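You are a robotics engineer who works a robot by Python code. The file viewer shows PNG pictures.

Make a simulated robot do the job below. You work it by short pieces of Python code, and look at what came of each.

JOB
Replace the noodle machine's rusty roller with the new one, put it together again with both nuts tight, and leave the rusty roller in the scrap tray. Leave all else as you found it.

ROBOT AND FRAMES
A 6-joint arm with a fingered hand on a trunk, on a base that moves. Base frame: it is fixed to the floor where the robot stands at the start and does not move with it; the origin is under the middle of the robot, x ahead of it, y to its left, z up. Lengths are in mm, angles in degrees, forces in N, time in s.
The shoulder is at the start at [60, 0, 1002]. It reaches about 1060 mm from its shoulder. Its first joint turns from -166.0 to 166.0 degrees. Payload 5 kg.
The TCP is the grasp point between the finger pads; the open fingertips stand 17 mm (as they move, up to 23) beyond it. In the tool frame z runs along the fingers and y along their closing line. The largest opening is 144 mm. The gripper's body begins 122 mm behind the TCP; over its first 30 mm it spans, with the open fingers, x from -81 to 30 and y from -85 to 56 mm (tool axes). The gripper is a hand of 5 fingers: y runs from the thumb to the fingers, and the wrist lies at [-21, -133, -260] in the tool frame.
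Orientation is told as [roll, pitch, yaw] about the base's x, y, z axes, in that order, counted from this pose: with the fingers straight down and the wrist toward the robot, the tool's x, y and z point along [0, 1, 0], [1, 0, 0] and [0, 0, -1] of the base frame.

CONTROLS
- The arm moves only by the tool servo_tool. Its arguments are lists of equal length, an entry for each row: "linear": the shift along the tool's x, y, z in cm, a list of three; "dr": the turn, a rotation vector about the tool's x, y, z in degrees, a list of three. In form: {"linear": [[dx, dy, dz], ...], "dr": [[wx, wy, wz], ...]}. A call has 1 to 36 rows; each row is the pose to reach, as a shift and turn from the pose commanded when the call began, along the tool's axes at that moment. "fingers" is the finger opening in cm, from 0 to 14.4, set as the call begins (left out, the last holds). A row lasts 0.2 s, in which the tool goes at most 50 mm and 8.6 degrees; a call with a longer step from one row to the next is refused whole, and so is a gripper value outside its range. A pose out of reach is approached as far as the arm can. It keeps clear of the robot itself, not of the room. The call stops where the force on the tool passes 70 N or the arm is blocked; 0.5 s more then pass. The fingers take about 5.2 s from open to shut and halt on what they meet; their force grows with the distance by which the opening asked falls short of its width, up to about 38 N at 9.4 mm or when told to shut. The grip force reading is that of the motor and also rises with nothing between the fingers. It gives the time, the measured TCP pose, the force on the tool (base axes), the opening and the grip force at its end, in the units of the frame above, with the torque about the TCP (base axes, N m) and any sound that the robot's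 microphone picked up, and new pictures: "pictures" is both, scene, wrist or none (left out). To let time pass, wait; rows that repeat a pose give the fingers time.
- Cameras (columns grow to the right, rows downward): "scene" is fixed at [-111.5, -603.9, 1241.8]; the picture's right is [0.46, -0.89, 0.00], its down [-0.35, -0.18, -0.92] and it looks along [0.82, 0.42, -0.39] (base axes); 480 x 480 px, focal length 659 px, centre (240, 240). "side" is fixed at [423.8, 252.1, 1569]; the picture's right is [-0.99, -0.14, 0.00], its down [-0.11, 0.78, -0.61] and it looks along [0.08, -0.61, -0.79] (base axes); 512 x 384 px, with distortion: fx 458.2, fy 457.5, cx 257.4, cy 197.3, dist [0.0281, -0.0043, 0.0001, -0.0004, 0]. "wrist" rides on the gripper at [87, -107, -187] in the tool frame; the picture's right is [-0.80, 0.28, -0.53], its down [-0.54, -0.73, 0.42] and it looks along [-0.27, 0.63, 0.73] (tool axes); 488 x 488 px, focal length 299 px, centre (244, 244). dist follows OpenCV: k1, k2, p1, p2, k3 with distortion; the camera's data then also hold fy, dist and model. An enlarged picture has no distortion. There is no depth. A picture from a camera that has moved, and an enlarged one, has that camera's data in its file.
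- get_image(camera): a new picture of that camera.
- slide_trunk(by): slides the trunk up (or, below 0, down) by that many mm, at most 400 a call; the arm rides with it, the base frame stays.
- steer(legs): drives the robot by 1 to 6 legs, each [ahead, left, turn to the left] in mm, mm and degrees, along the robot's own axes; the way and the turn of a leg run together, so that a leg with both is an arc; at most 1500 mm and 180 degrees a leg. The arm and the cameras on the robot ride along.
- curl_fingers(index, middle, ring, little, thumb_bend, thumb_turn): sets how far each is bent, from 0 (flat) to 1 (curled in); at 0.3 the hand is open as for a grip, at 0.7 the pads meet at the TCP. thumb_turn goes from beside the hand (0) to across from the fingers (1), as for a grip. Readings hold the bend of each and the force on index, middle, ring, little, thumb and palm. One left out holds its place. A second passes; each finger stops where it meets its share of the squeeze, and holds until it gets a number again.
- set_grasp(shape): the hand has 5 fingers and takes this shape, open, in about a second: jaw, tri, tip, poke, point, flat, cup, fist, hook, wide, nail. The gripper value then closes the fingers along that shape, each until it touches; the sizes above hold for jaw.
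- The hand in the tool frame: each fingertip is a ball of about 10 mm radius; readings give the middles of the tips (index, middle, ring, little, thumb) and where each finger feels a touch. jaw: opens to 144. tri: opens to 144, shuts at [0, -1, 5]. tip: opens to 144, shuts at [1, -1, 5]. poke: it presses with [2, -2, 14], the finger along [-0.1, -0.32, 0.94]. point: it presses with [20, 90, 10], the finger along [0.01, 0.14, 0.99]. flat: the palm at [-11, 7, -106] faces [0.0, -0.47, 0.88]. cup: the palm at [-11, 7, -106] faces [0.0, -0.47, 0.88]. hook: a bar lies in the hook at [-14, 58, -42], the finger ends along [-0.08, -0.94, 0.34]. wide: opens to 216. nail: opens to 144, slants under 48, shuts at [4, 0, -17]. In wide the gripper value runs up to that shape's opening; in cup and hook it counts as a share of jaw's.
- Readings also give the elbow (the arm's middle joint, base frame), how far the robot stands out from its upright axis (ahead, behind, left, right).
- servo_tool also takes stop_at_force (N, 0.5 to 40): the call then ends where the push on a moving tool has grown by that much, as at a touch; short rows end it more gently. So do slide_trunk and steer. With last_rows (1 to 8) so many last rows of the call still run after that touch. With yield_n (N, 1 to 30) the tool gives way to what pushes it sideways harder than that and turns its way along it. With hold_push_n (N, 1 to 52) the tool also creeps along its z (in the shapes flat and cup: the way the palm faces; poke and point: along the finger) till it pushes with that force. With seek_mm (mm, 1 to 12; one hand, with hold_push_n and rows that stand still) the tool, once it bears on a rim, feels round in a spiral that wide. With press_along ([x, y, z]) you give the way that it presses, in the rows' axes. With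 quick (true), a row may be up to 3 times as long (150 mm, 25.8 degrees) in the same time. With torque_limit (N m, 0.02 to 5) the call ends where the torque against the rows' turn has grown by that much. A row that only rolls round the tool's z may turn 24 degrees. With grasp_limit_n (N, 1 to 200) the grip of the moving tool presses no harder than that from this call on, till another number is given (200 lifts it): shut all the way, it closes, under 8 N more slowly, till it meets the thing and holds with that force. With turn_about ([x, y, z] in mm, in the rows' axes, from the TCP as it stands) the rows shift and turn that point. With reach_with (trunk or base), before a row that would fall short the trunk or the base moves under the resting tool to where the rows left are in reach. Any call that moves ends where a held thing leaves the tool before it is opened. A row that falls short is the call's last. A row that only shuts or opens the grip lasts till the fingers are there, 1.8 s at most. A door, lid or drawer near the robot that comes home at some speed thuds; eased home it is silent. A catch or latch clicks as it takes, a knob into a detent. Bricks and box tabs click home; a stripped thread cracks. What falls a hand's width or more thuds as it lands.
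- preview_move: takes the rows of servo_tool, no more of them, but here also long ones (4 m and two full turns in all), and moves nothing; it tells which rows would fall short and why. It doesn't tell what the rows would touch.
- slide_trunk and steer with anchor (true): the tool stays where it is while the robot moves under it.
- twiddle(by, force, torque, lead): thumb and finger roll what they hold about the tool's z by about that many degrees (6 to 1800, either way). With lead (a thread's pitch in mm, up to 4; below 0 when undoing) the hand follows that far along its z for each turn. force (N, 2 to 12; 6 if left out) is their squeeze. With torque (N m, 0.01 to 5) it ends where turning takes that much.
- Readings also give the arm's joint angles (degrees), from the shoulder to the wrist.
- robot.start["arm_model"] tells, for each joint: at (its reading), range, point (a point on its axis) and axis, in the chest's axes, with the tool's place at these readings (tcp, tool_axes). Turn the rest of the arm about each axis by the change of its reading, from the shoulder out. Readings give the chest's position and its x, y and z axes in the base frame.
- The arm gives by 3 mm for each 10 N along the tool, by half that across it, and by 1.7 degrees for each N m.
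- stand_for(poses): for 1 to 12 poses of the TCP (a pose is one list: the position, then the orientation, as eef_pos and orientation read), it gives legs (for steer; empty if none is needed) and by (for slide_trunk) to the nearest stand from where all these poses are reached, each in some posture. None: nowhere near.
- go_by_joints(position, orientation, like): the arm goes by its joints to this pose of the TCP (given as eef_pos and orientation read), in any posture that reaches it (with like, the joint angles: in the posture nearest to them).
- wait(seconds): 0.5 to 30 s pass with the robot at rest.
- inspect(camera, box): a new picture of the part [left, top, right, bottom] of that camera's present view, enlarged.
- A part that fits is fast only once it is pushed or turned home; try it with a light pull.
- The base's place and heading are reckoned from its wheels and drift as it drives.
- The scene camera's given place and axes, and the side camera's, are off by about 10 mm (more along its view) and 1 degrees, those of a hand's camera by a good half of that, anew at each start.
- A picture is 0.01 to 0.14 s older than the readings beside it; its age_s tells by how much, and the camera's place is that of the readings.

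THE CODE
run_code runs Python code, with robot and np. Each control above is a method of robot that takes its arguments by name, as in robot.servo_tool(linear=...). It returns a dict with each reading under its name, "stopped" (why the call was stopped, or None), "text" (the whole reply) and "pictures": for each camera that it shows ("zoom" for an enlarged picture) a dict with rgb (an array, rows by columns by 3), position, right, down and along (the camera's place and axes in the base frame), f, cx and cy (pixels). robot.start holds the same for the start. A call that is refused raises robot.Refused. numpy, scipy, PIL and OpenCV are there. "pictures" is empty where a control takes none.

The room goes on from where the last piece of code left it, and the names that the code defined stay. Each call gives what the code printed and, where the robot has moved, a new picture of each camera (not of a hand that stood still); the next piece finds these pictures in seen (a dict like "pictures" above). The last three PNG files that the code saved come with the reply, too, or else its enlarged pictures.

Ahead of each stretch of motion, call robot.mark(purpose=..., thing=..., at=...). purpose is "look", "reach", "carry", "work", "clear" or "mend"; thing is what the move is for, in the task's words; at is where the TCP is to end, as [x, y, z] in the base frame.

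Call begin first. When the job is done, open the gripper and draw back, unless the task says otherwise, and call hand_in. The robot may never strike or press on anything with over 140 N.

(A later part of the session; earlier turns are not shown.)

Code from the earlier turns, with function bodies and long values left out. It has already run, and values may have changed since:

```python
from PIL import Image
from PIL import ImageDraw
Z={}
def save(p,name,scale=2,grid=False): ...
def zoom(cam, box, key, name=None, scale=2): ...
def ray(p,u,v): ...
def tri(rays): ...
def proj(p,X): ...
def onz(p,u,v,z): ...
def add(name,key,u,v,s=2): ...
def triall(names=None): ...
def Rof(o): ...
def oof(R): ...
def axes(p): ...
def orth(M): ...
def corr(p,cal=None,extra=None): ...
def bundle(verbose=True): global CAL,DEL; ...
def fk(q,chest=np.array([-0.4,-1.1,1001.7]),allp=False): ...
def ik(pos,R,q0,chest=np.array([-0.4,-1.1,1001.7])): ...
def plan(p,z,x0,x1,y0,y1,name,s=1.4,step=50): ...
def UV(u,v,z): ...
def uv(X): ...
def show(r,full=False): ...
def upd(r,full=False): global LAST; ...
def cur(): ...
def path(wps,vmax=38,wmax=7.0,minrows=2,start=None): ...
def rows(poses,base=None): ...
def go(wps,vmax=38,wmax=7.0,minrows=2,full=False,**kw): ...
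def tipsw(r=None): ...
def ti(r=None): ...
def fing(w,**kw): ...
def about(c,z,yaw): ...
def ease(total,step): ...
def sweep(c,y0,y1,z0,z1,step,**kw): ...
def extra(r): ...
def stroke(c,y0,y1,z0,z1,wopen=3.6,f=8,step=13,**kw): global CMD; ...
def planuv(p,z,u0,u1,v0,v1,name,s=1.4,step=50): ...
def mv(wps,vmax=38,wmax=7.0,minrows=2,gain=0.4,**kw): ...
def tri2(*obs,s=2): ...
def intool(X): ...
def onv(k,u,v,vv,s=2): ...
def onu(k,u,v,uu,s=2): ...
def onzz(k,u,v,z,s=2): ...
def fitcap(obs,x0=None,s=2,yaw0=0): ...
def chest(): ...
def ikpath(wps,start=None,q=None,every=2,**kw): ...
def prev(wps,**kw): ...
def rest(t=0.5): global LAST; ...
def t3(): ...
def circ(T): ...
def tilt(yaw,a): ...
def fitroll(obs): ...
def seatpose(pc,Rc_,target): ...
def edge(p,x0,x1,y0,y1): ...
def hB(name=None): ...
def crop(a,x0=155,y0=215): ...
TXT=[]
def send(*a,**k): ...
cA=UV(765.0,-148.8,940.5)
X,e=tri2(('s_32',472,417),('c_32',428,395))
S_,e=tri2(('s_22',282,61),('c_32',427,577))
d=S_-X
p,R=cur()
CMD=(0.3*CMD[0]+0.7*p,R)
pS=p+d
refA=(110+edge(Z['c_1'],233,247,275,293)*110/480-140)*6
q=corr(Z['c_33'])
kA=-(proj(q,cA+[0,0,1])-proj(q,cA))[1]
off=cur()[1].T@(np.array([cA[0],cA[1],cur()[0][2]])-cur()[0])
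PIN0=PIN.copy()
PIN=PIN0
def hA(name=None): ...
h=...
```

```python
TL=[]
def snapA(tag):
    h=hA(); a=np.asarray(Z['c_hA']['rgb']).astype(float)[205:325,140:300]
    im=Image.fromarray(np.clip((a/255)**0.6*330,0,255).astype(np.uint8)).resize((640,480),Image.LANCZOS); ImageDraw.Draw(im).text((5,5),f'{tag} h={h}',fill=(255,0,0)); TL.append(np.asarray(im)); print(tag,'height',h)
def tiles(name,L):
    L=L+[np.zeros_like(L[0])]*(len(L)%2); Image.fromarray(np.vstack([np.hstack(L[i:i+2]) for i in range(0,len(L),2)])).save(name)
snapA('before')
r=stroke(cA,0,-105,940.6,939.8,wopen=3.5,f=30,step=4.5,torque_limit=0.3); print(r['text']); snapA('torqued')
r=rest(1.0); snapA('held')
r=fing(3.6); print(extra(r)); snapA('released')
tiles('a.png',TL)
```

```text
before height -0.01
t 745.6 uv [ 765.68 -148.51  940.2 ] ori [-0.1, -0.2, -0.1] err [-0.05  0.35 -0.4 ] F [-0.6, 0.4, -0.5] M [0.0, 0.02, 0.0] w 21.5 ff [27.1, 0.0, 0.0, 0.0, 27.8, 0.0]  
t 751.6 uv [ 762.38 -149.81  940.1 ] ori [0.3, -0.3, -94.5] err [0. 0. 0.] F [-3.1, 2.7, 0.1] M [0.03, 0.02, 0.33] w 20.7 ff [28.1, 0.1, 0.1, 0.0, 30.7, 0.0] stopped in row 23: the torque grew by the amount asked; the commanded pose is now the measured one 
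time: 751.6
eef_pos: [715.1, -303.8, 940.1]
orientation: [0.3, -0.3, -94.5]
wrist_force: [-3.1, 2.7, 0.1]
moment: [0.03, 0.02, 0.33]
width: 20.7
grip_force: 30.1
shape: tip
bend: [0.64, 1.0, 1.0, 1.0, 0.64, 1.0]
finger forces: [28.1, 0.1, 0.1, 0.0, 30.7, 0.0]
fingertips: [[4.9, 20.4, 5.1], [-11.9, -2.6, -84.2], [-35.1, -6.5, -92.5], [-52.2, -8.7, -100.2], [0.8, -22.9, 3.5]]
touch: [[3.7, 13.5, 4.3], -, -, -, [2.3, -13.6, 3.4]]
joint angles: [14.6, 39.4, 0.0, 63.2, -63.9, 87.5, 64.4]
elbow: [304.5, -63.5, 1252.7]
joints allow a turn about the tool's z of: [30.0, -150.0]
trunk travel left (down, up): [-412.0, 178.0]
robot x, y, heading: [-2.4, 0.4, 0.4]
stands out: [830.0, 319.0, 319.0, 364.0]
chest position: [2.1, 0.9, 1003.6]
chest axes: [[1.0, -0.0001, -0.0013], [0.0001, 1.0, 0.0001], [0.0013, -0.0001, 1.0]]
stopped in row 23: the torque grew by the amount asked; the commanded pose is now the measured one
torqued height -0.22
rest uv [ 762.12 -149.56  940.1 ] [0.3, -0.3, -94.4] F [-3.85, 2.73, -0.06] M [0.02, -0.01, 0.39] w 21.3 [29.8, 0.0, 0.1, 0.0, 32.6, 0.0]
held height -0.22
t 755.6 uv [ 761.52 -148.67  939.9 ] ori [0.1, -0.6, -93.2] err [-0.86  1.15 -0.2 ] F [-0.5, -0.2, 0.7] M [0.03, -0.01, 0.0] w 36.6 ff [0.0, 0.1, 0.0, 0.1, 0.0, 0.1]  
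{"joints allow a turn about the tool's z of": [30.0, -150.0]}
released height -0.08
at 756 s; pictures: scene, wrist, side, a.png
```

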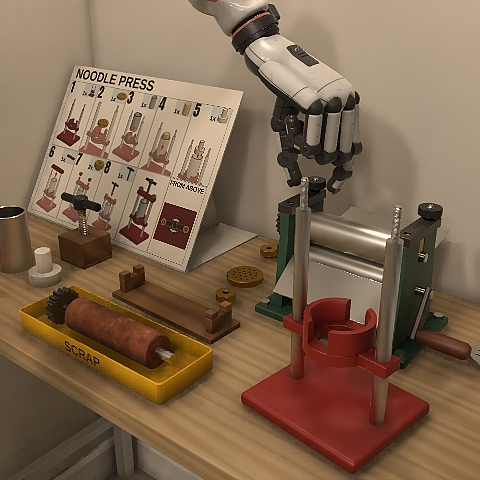

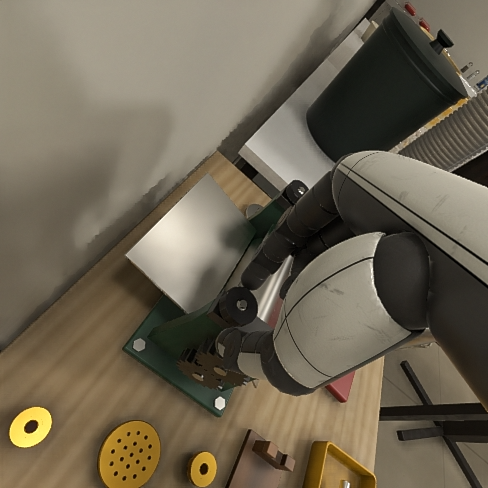

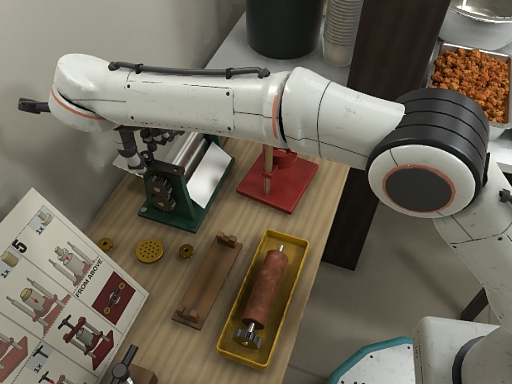

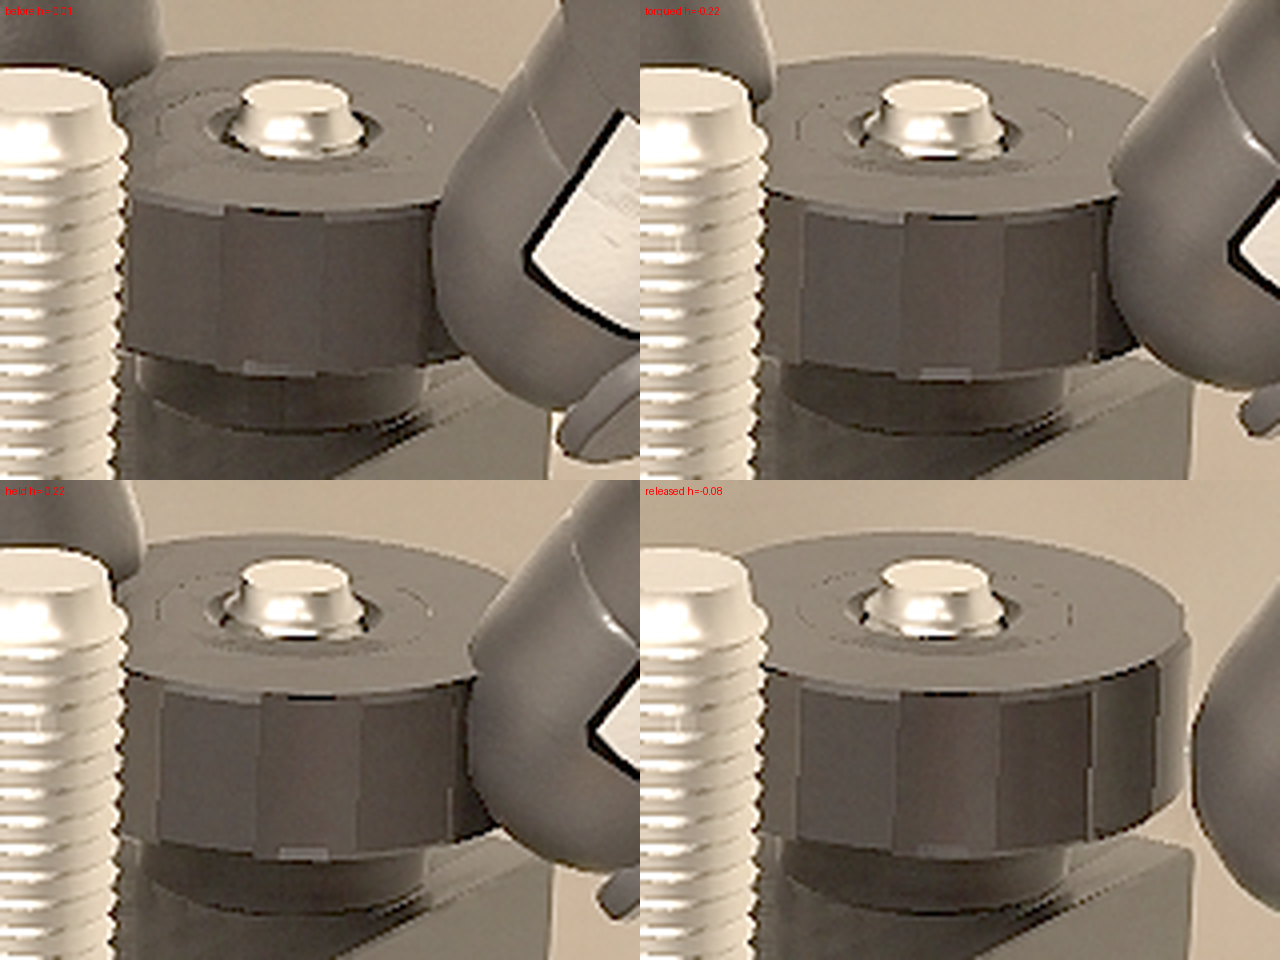

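```python
TL=[]
CMD=(0.4*CMD[0]+0.6*cur()[0],CMD[1])
mv([about(cA,939.8,-62)],wmax=7.5,gain=0.4)
r=send([about(cA,939.8,-62)]*6,fingers=0,grasp_limit_n=36,gain=0.3); ti(); snapA('regrip')
r=sweep(cA,-62,-96,939.8,939.7,3.5,torque_limit=0.45); ti(); snapA('snug')
robot.mark(purpose='clear',thing='left nut',at=[float(x) for x in UV(640,-90,1080)])
r=fing(4.2,gain=0.5); snapA('released')
tiles('a.png',TL)
```

```text
t 757.5 uv [ 767.67 -149.21  939.3 ] ori [-0.3, 0.1, -62.5] err [ 2.37  0.25 -0.5 ] F [-0.7, 0.0, 0.7] M [-0.01, 0.02, 0.03] w 36.6 ff [0.0, 0.0, 0.0, 0.0, 0.0, 0.1]  
t 759.1 uv [ 766.68 -148.4   938.7 ] ori [0.2, 0.2, -62.1] err [ 1.38  1.07 -1.1 ] F [1.6, 1.8, 0.6] M [0.04, 0.0, 0.02] w 22.6 ff [19.2, 0.0, 0.1, 0.0, 19.8, 0.1]  
tips tool [0.1, 19.7, 5.0] [0.2, -23.3, 3.8] uv [ 779.37 -163.44  933.63] [ 751.92 -130.35  934.98]
regrip height -0.22
t 761.8 uv [ 766.89 -149.89  939.7 ] ori [0.1, 0.2, -95.5] err [ 2.02 -0.37  0.  ] F [2.4, 0.7, 0.6] M [-0.06, 0.02, 0.27] w 20.1 ff [35.3, 0.1, 0.1, 0.0, 35.4, 0.0]  
tips tool [1.3, 18.3, 4.9] [-4.3, -22.8, 3.4] uv [ 770.23 -167.91  934.74] [ 760.08 -127.69  936.37]
snug height -0.23
t 763.3 uv [ 765.63 -149.23  940.7 ] ori [0.0, 0.2, -96.1] err [0.75 0.29 1.  ] F [-0.1, 0.1, 0.2] M [-0.01, -0.03, 0.01] w 44.7 ff [0.0, 0.1, 0.0, 0.1, 0.0, 0.1]  
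released height -0.08
at 763 s; pictures: scene, wrist, side, a.png
```

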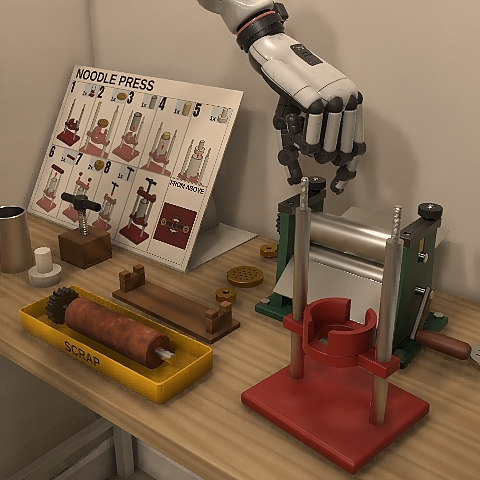

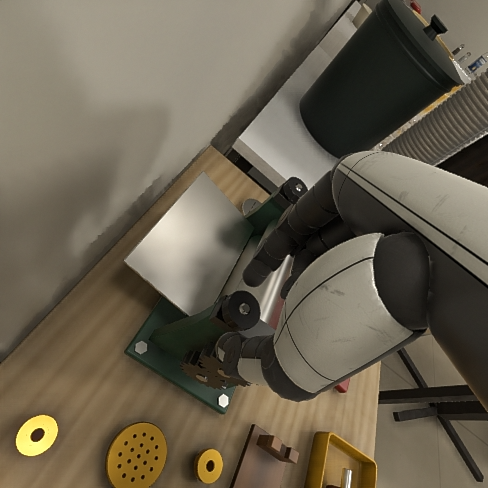

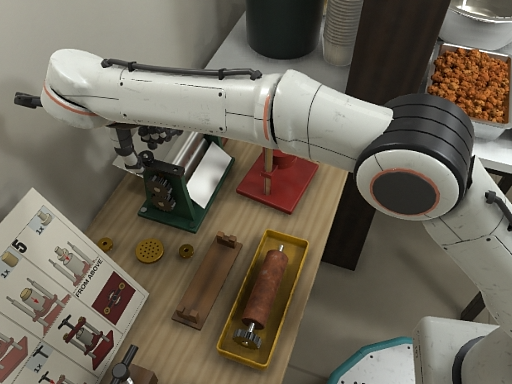

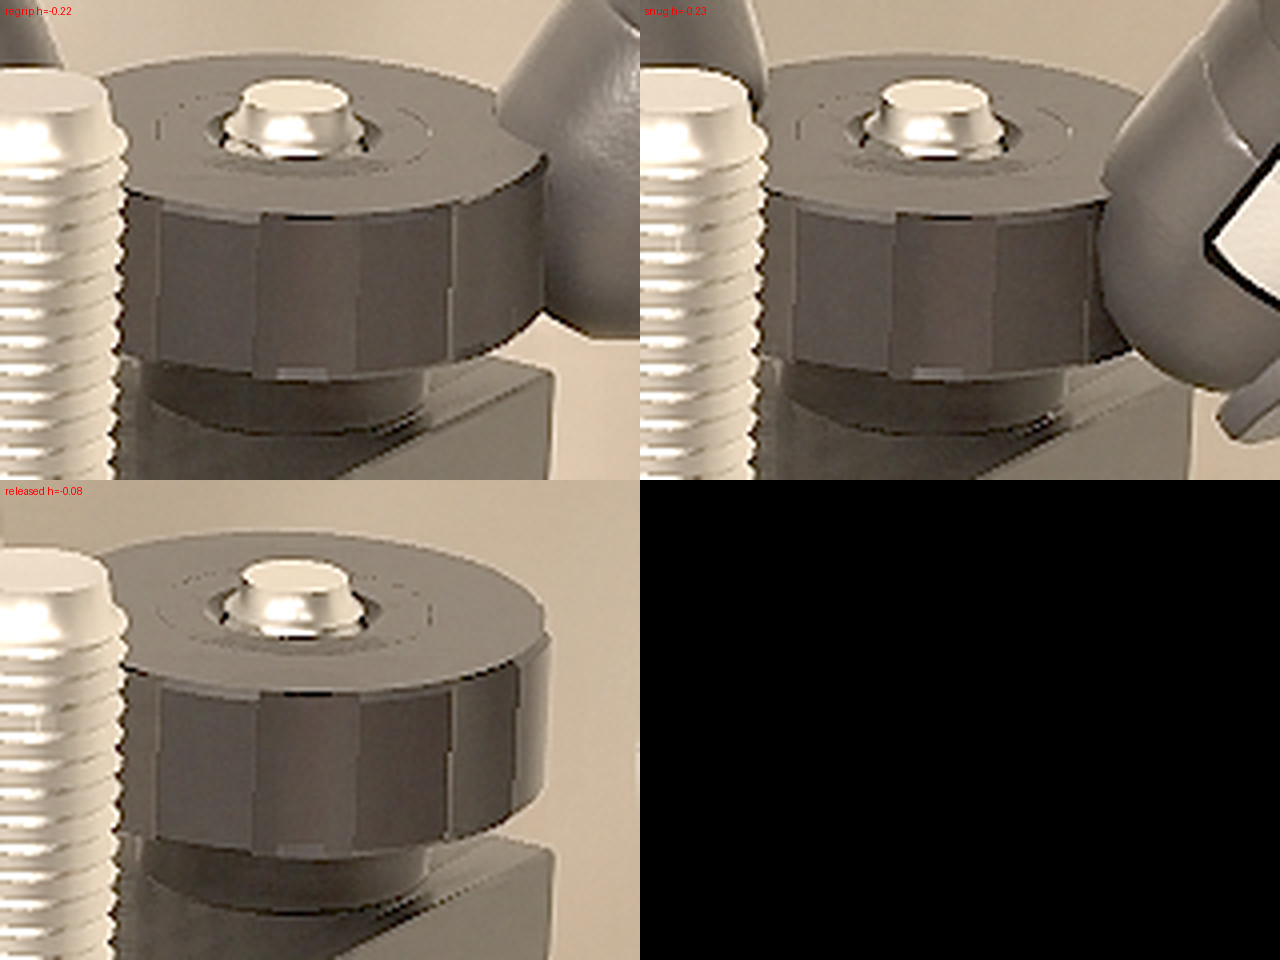

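```python
end=UV(585,-110,1085)
robot.mark(purpose='clear',thing='noodle machine',at=[float(x) for x in end])
mv([(UV(764,-149,980),[0,0,-94]),(UV(690,-125,1055),[0,0,-62]),(end,[0,0,-25])],vmax=30,fingers=12.0)
zoom('scene',[250,150,480,380],'c_f','b.png')
zoom('side',[90,85,330,380],'s_f','a.png')
a=np.asarray(robot.get_image(camera='scene')['pictures']['scene']['rgb']).astype(np.uint8)
b=np.asarray(robot.start['pictures']['scene']['rgb']).astype(np.uint8)
Image.fromarray(np.hstack([b,a])).resize((1536,768),Image.LANCZOS).save('c.png')
print(sum('sound' in t or 'crack' in t or 'thud' in t for t in TXT))
```

```text
t 766.7 uv [ 585.75 -110.39 1085.3 ] ori [0.1, -0.2, -25.1] err [ 0.75 -0.39  0.3 ] F [0.0, -0.1, -0.9] M [-0.06, -0.06, -0.02] w 120.3 ff [0.0, 0.0, 0.0, 0.1, 0.1, 0.1]  
0
at 767 s; pictures: scene, wrist, side, b.png, a.png, c.png
```

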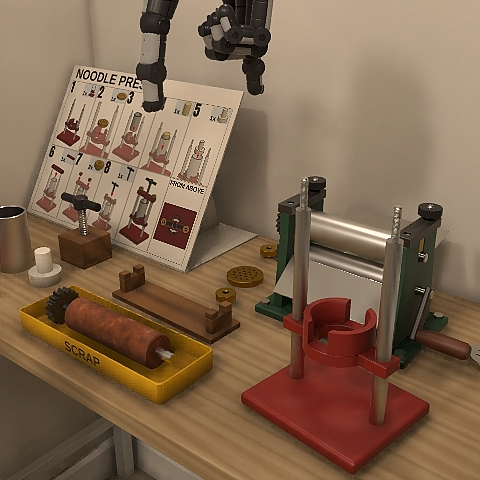

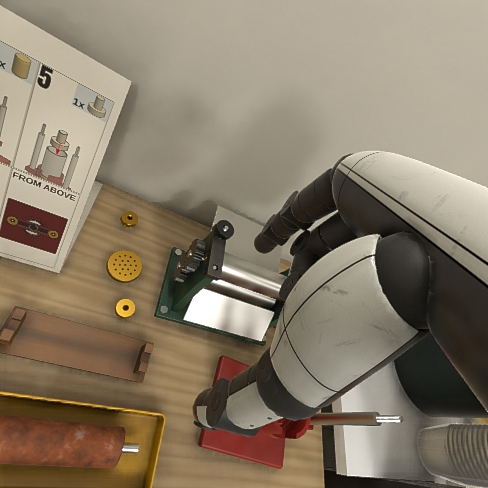

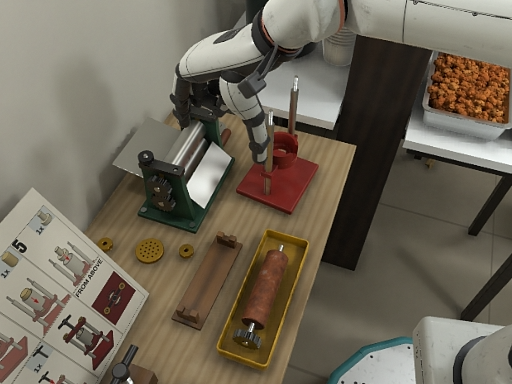

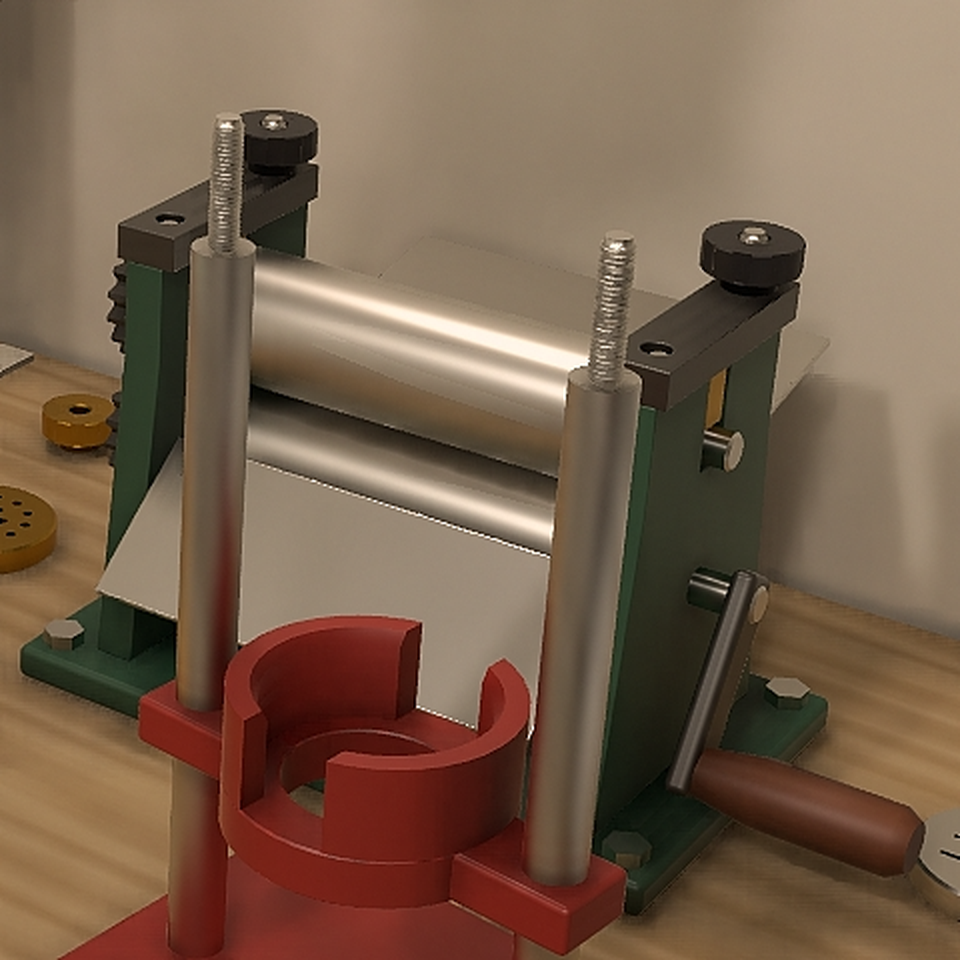

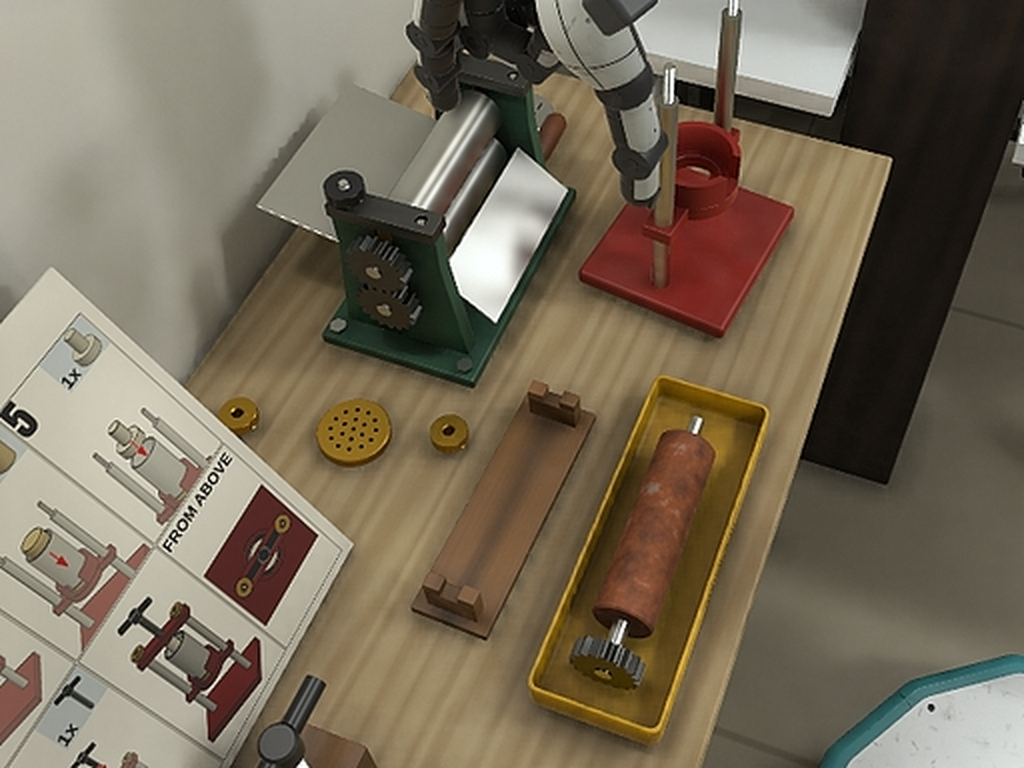

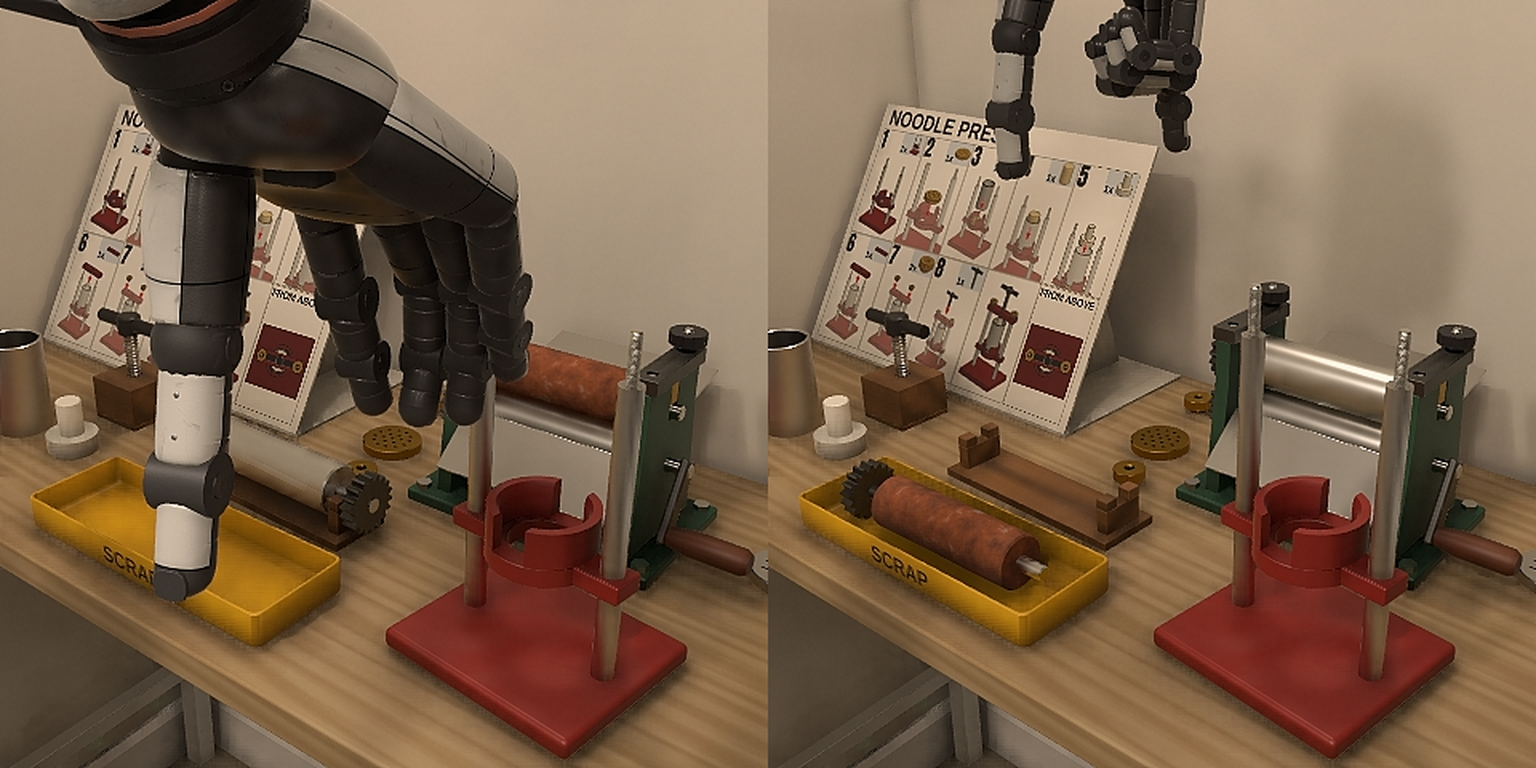

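```python
from PIL import Image
a = robot.get_image(camera="side")
b = robot.get_image(camera="scene")
for nm, r in (("side", a), ("scene", b)):
    p = r["pictures"]
    k = list(p.keys())[0]
    im = Image.fromarray(np.asarray(p[k]["rgb"]).astype("uint8"))
    im = im.resize((im.width*2, im.height*2), Image.LANCZOS)
    im.save(f"final_{nm}.png")
print(a["text"][:800])
```

```text
taken
at 767 s; pictures: final_side.png, final_scene.png
```

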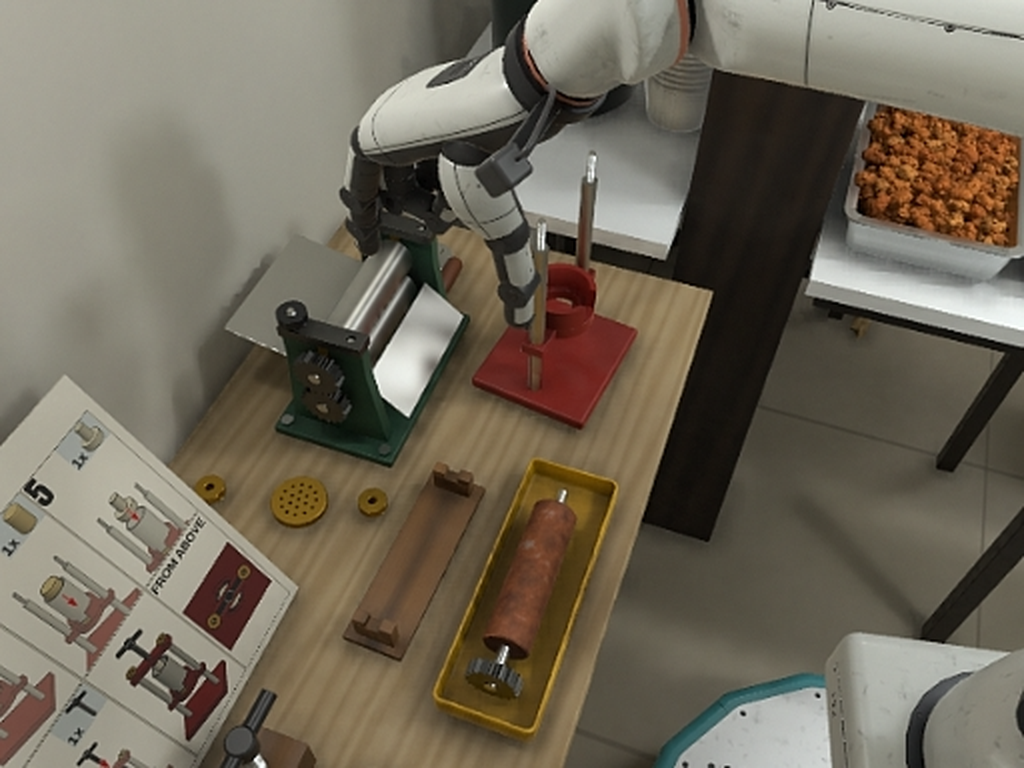

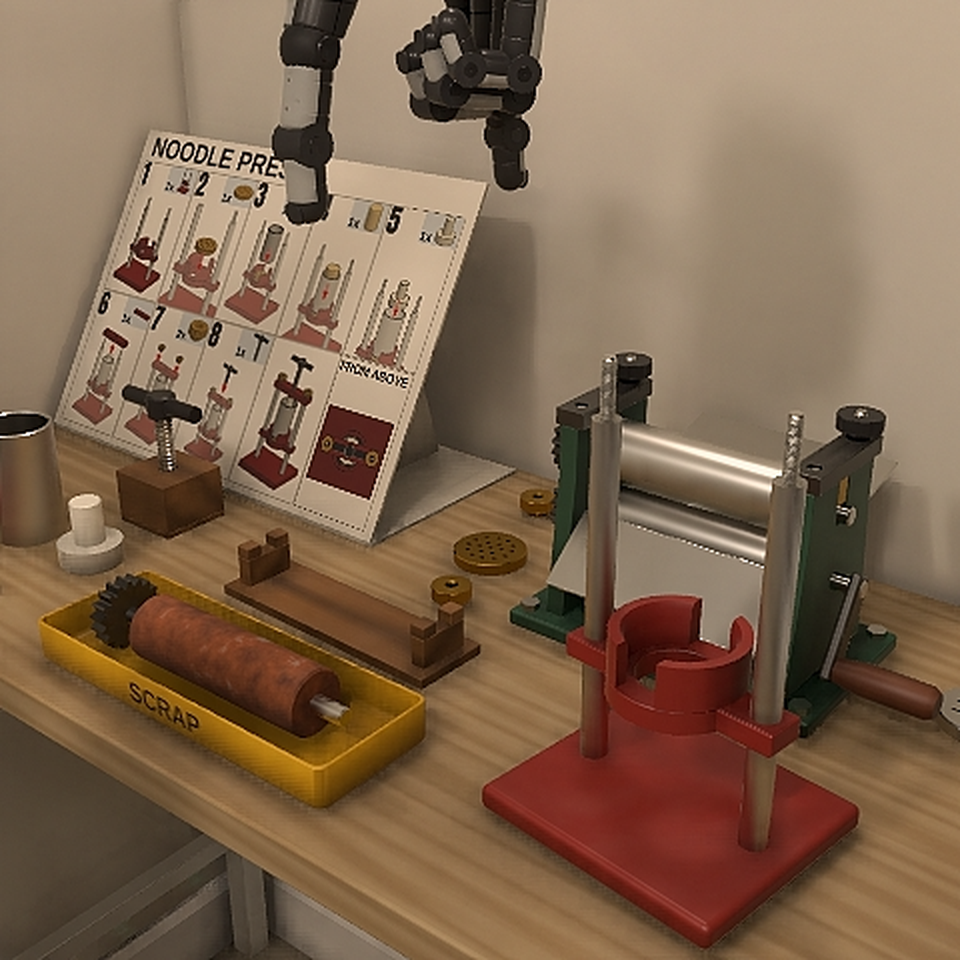

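Request:
hand_in()

```text
Handed in.
```

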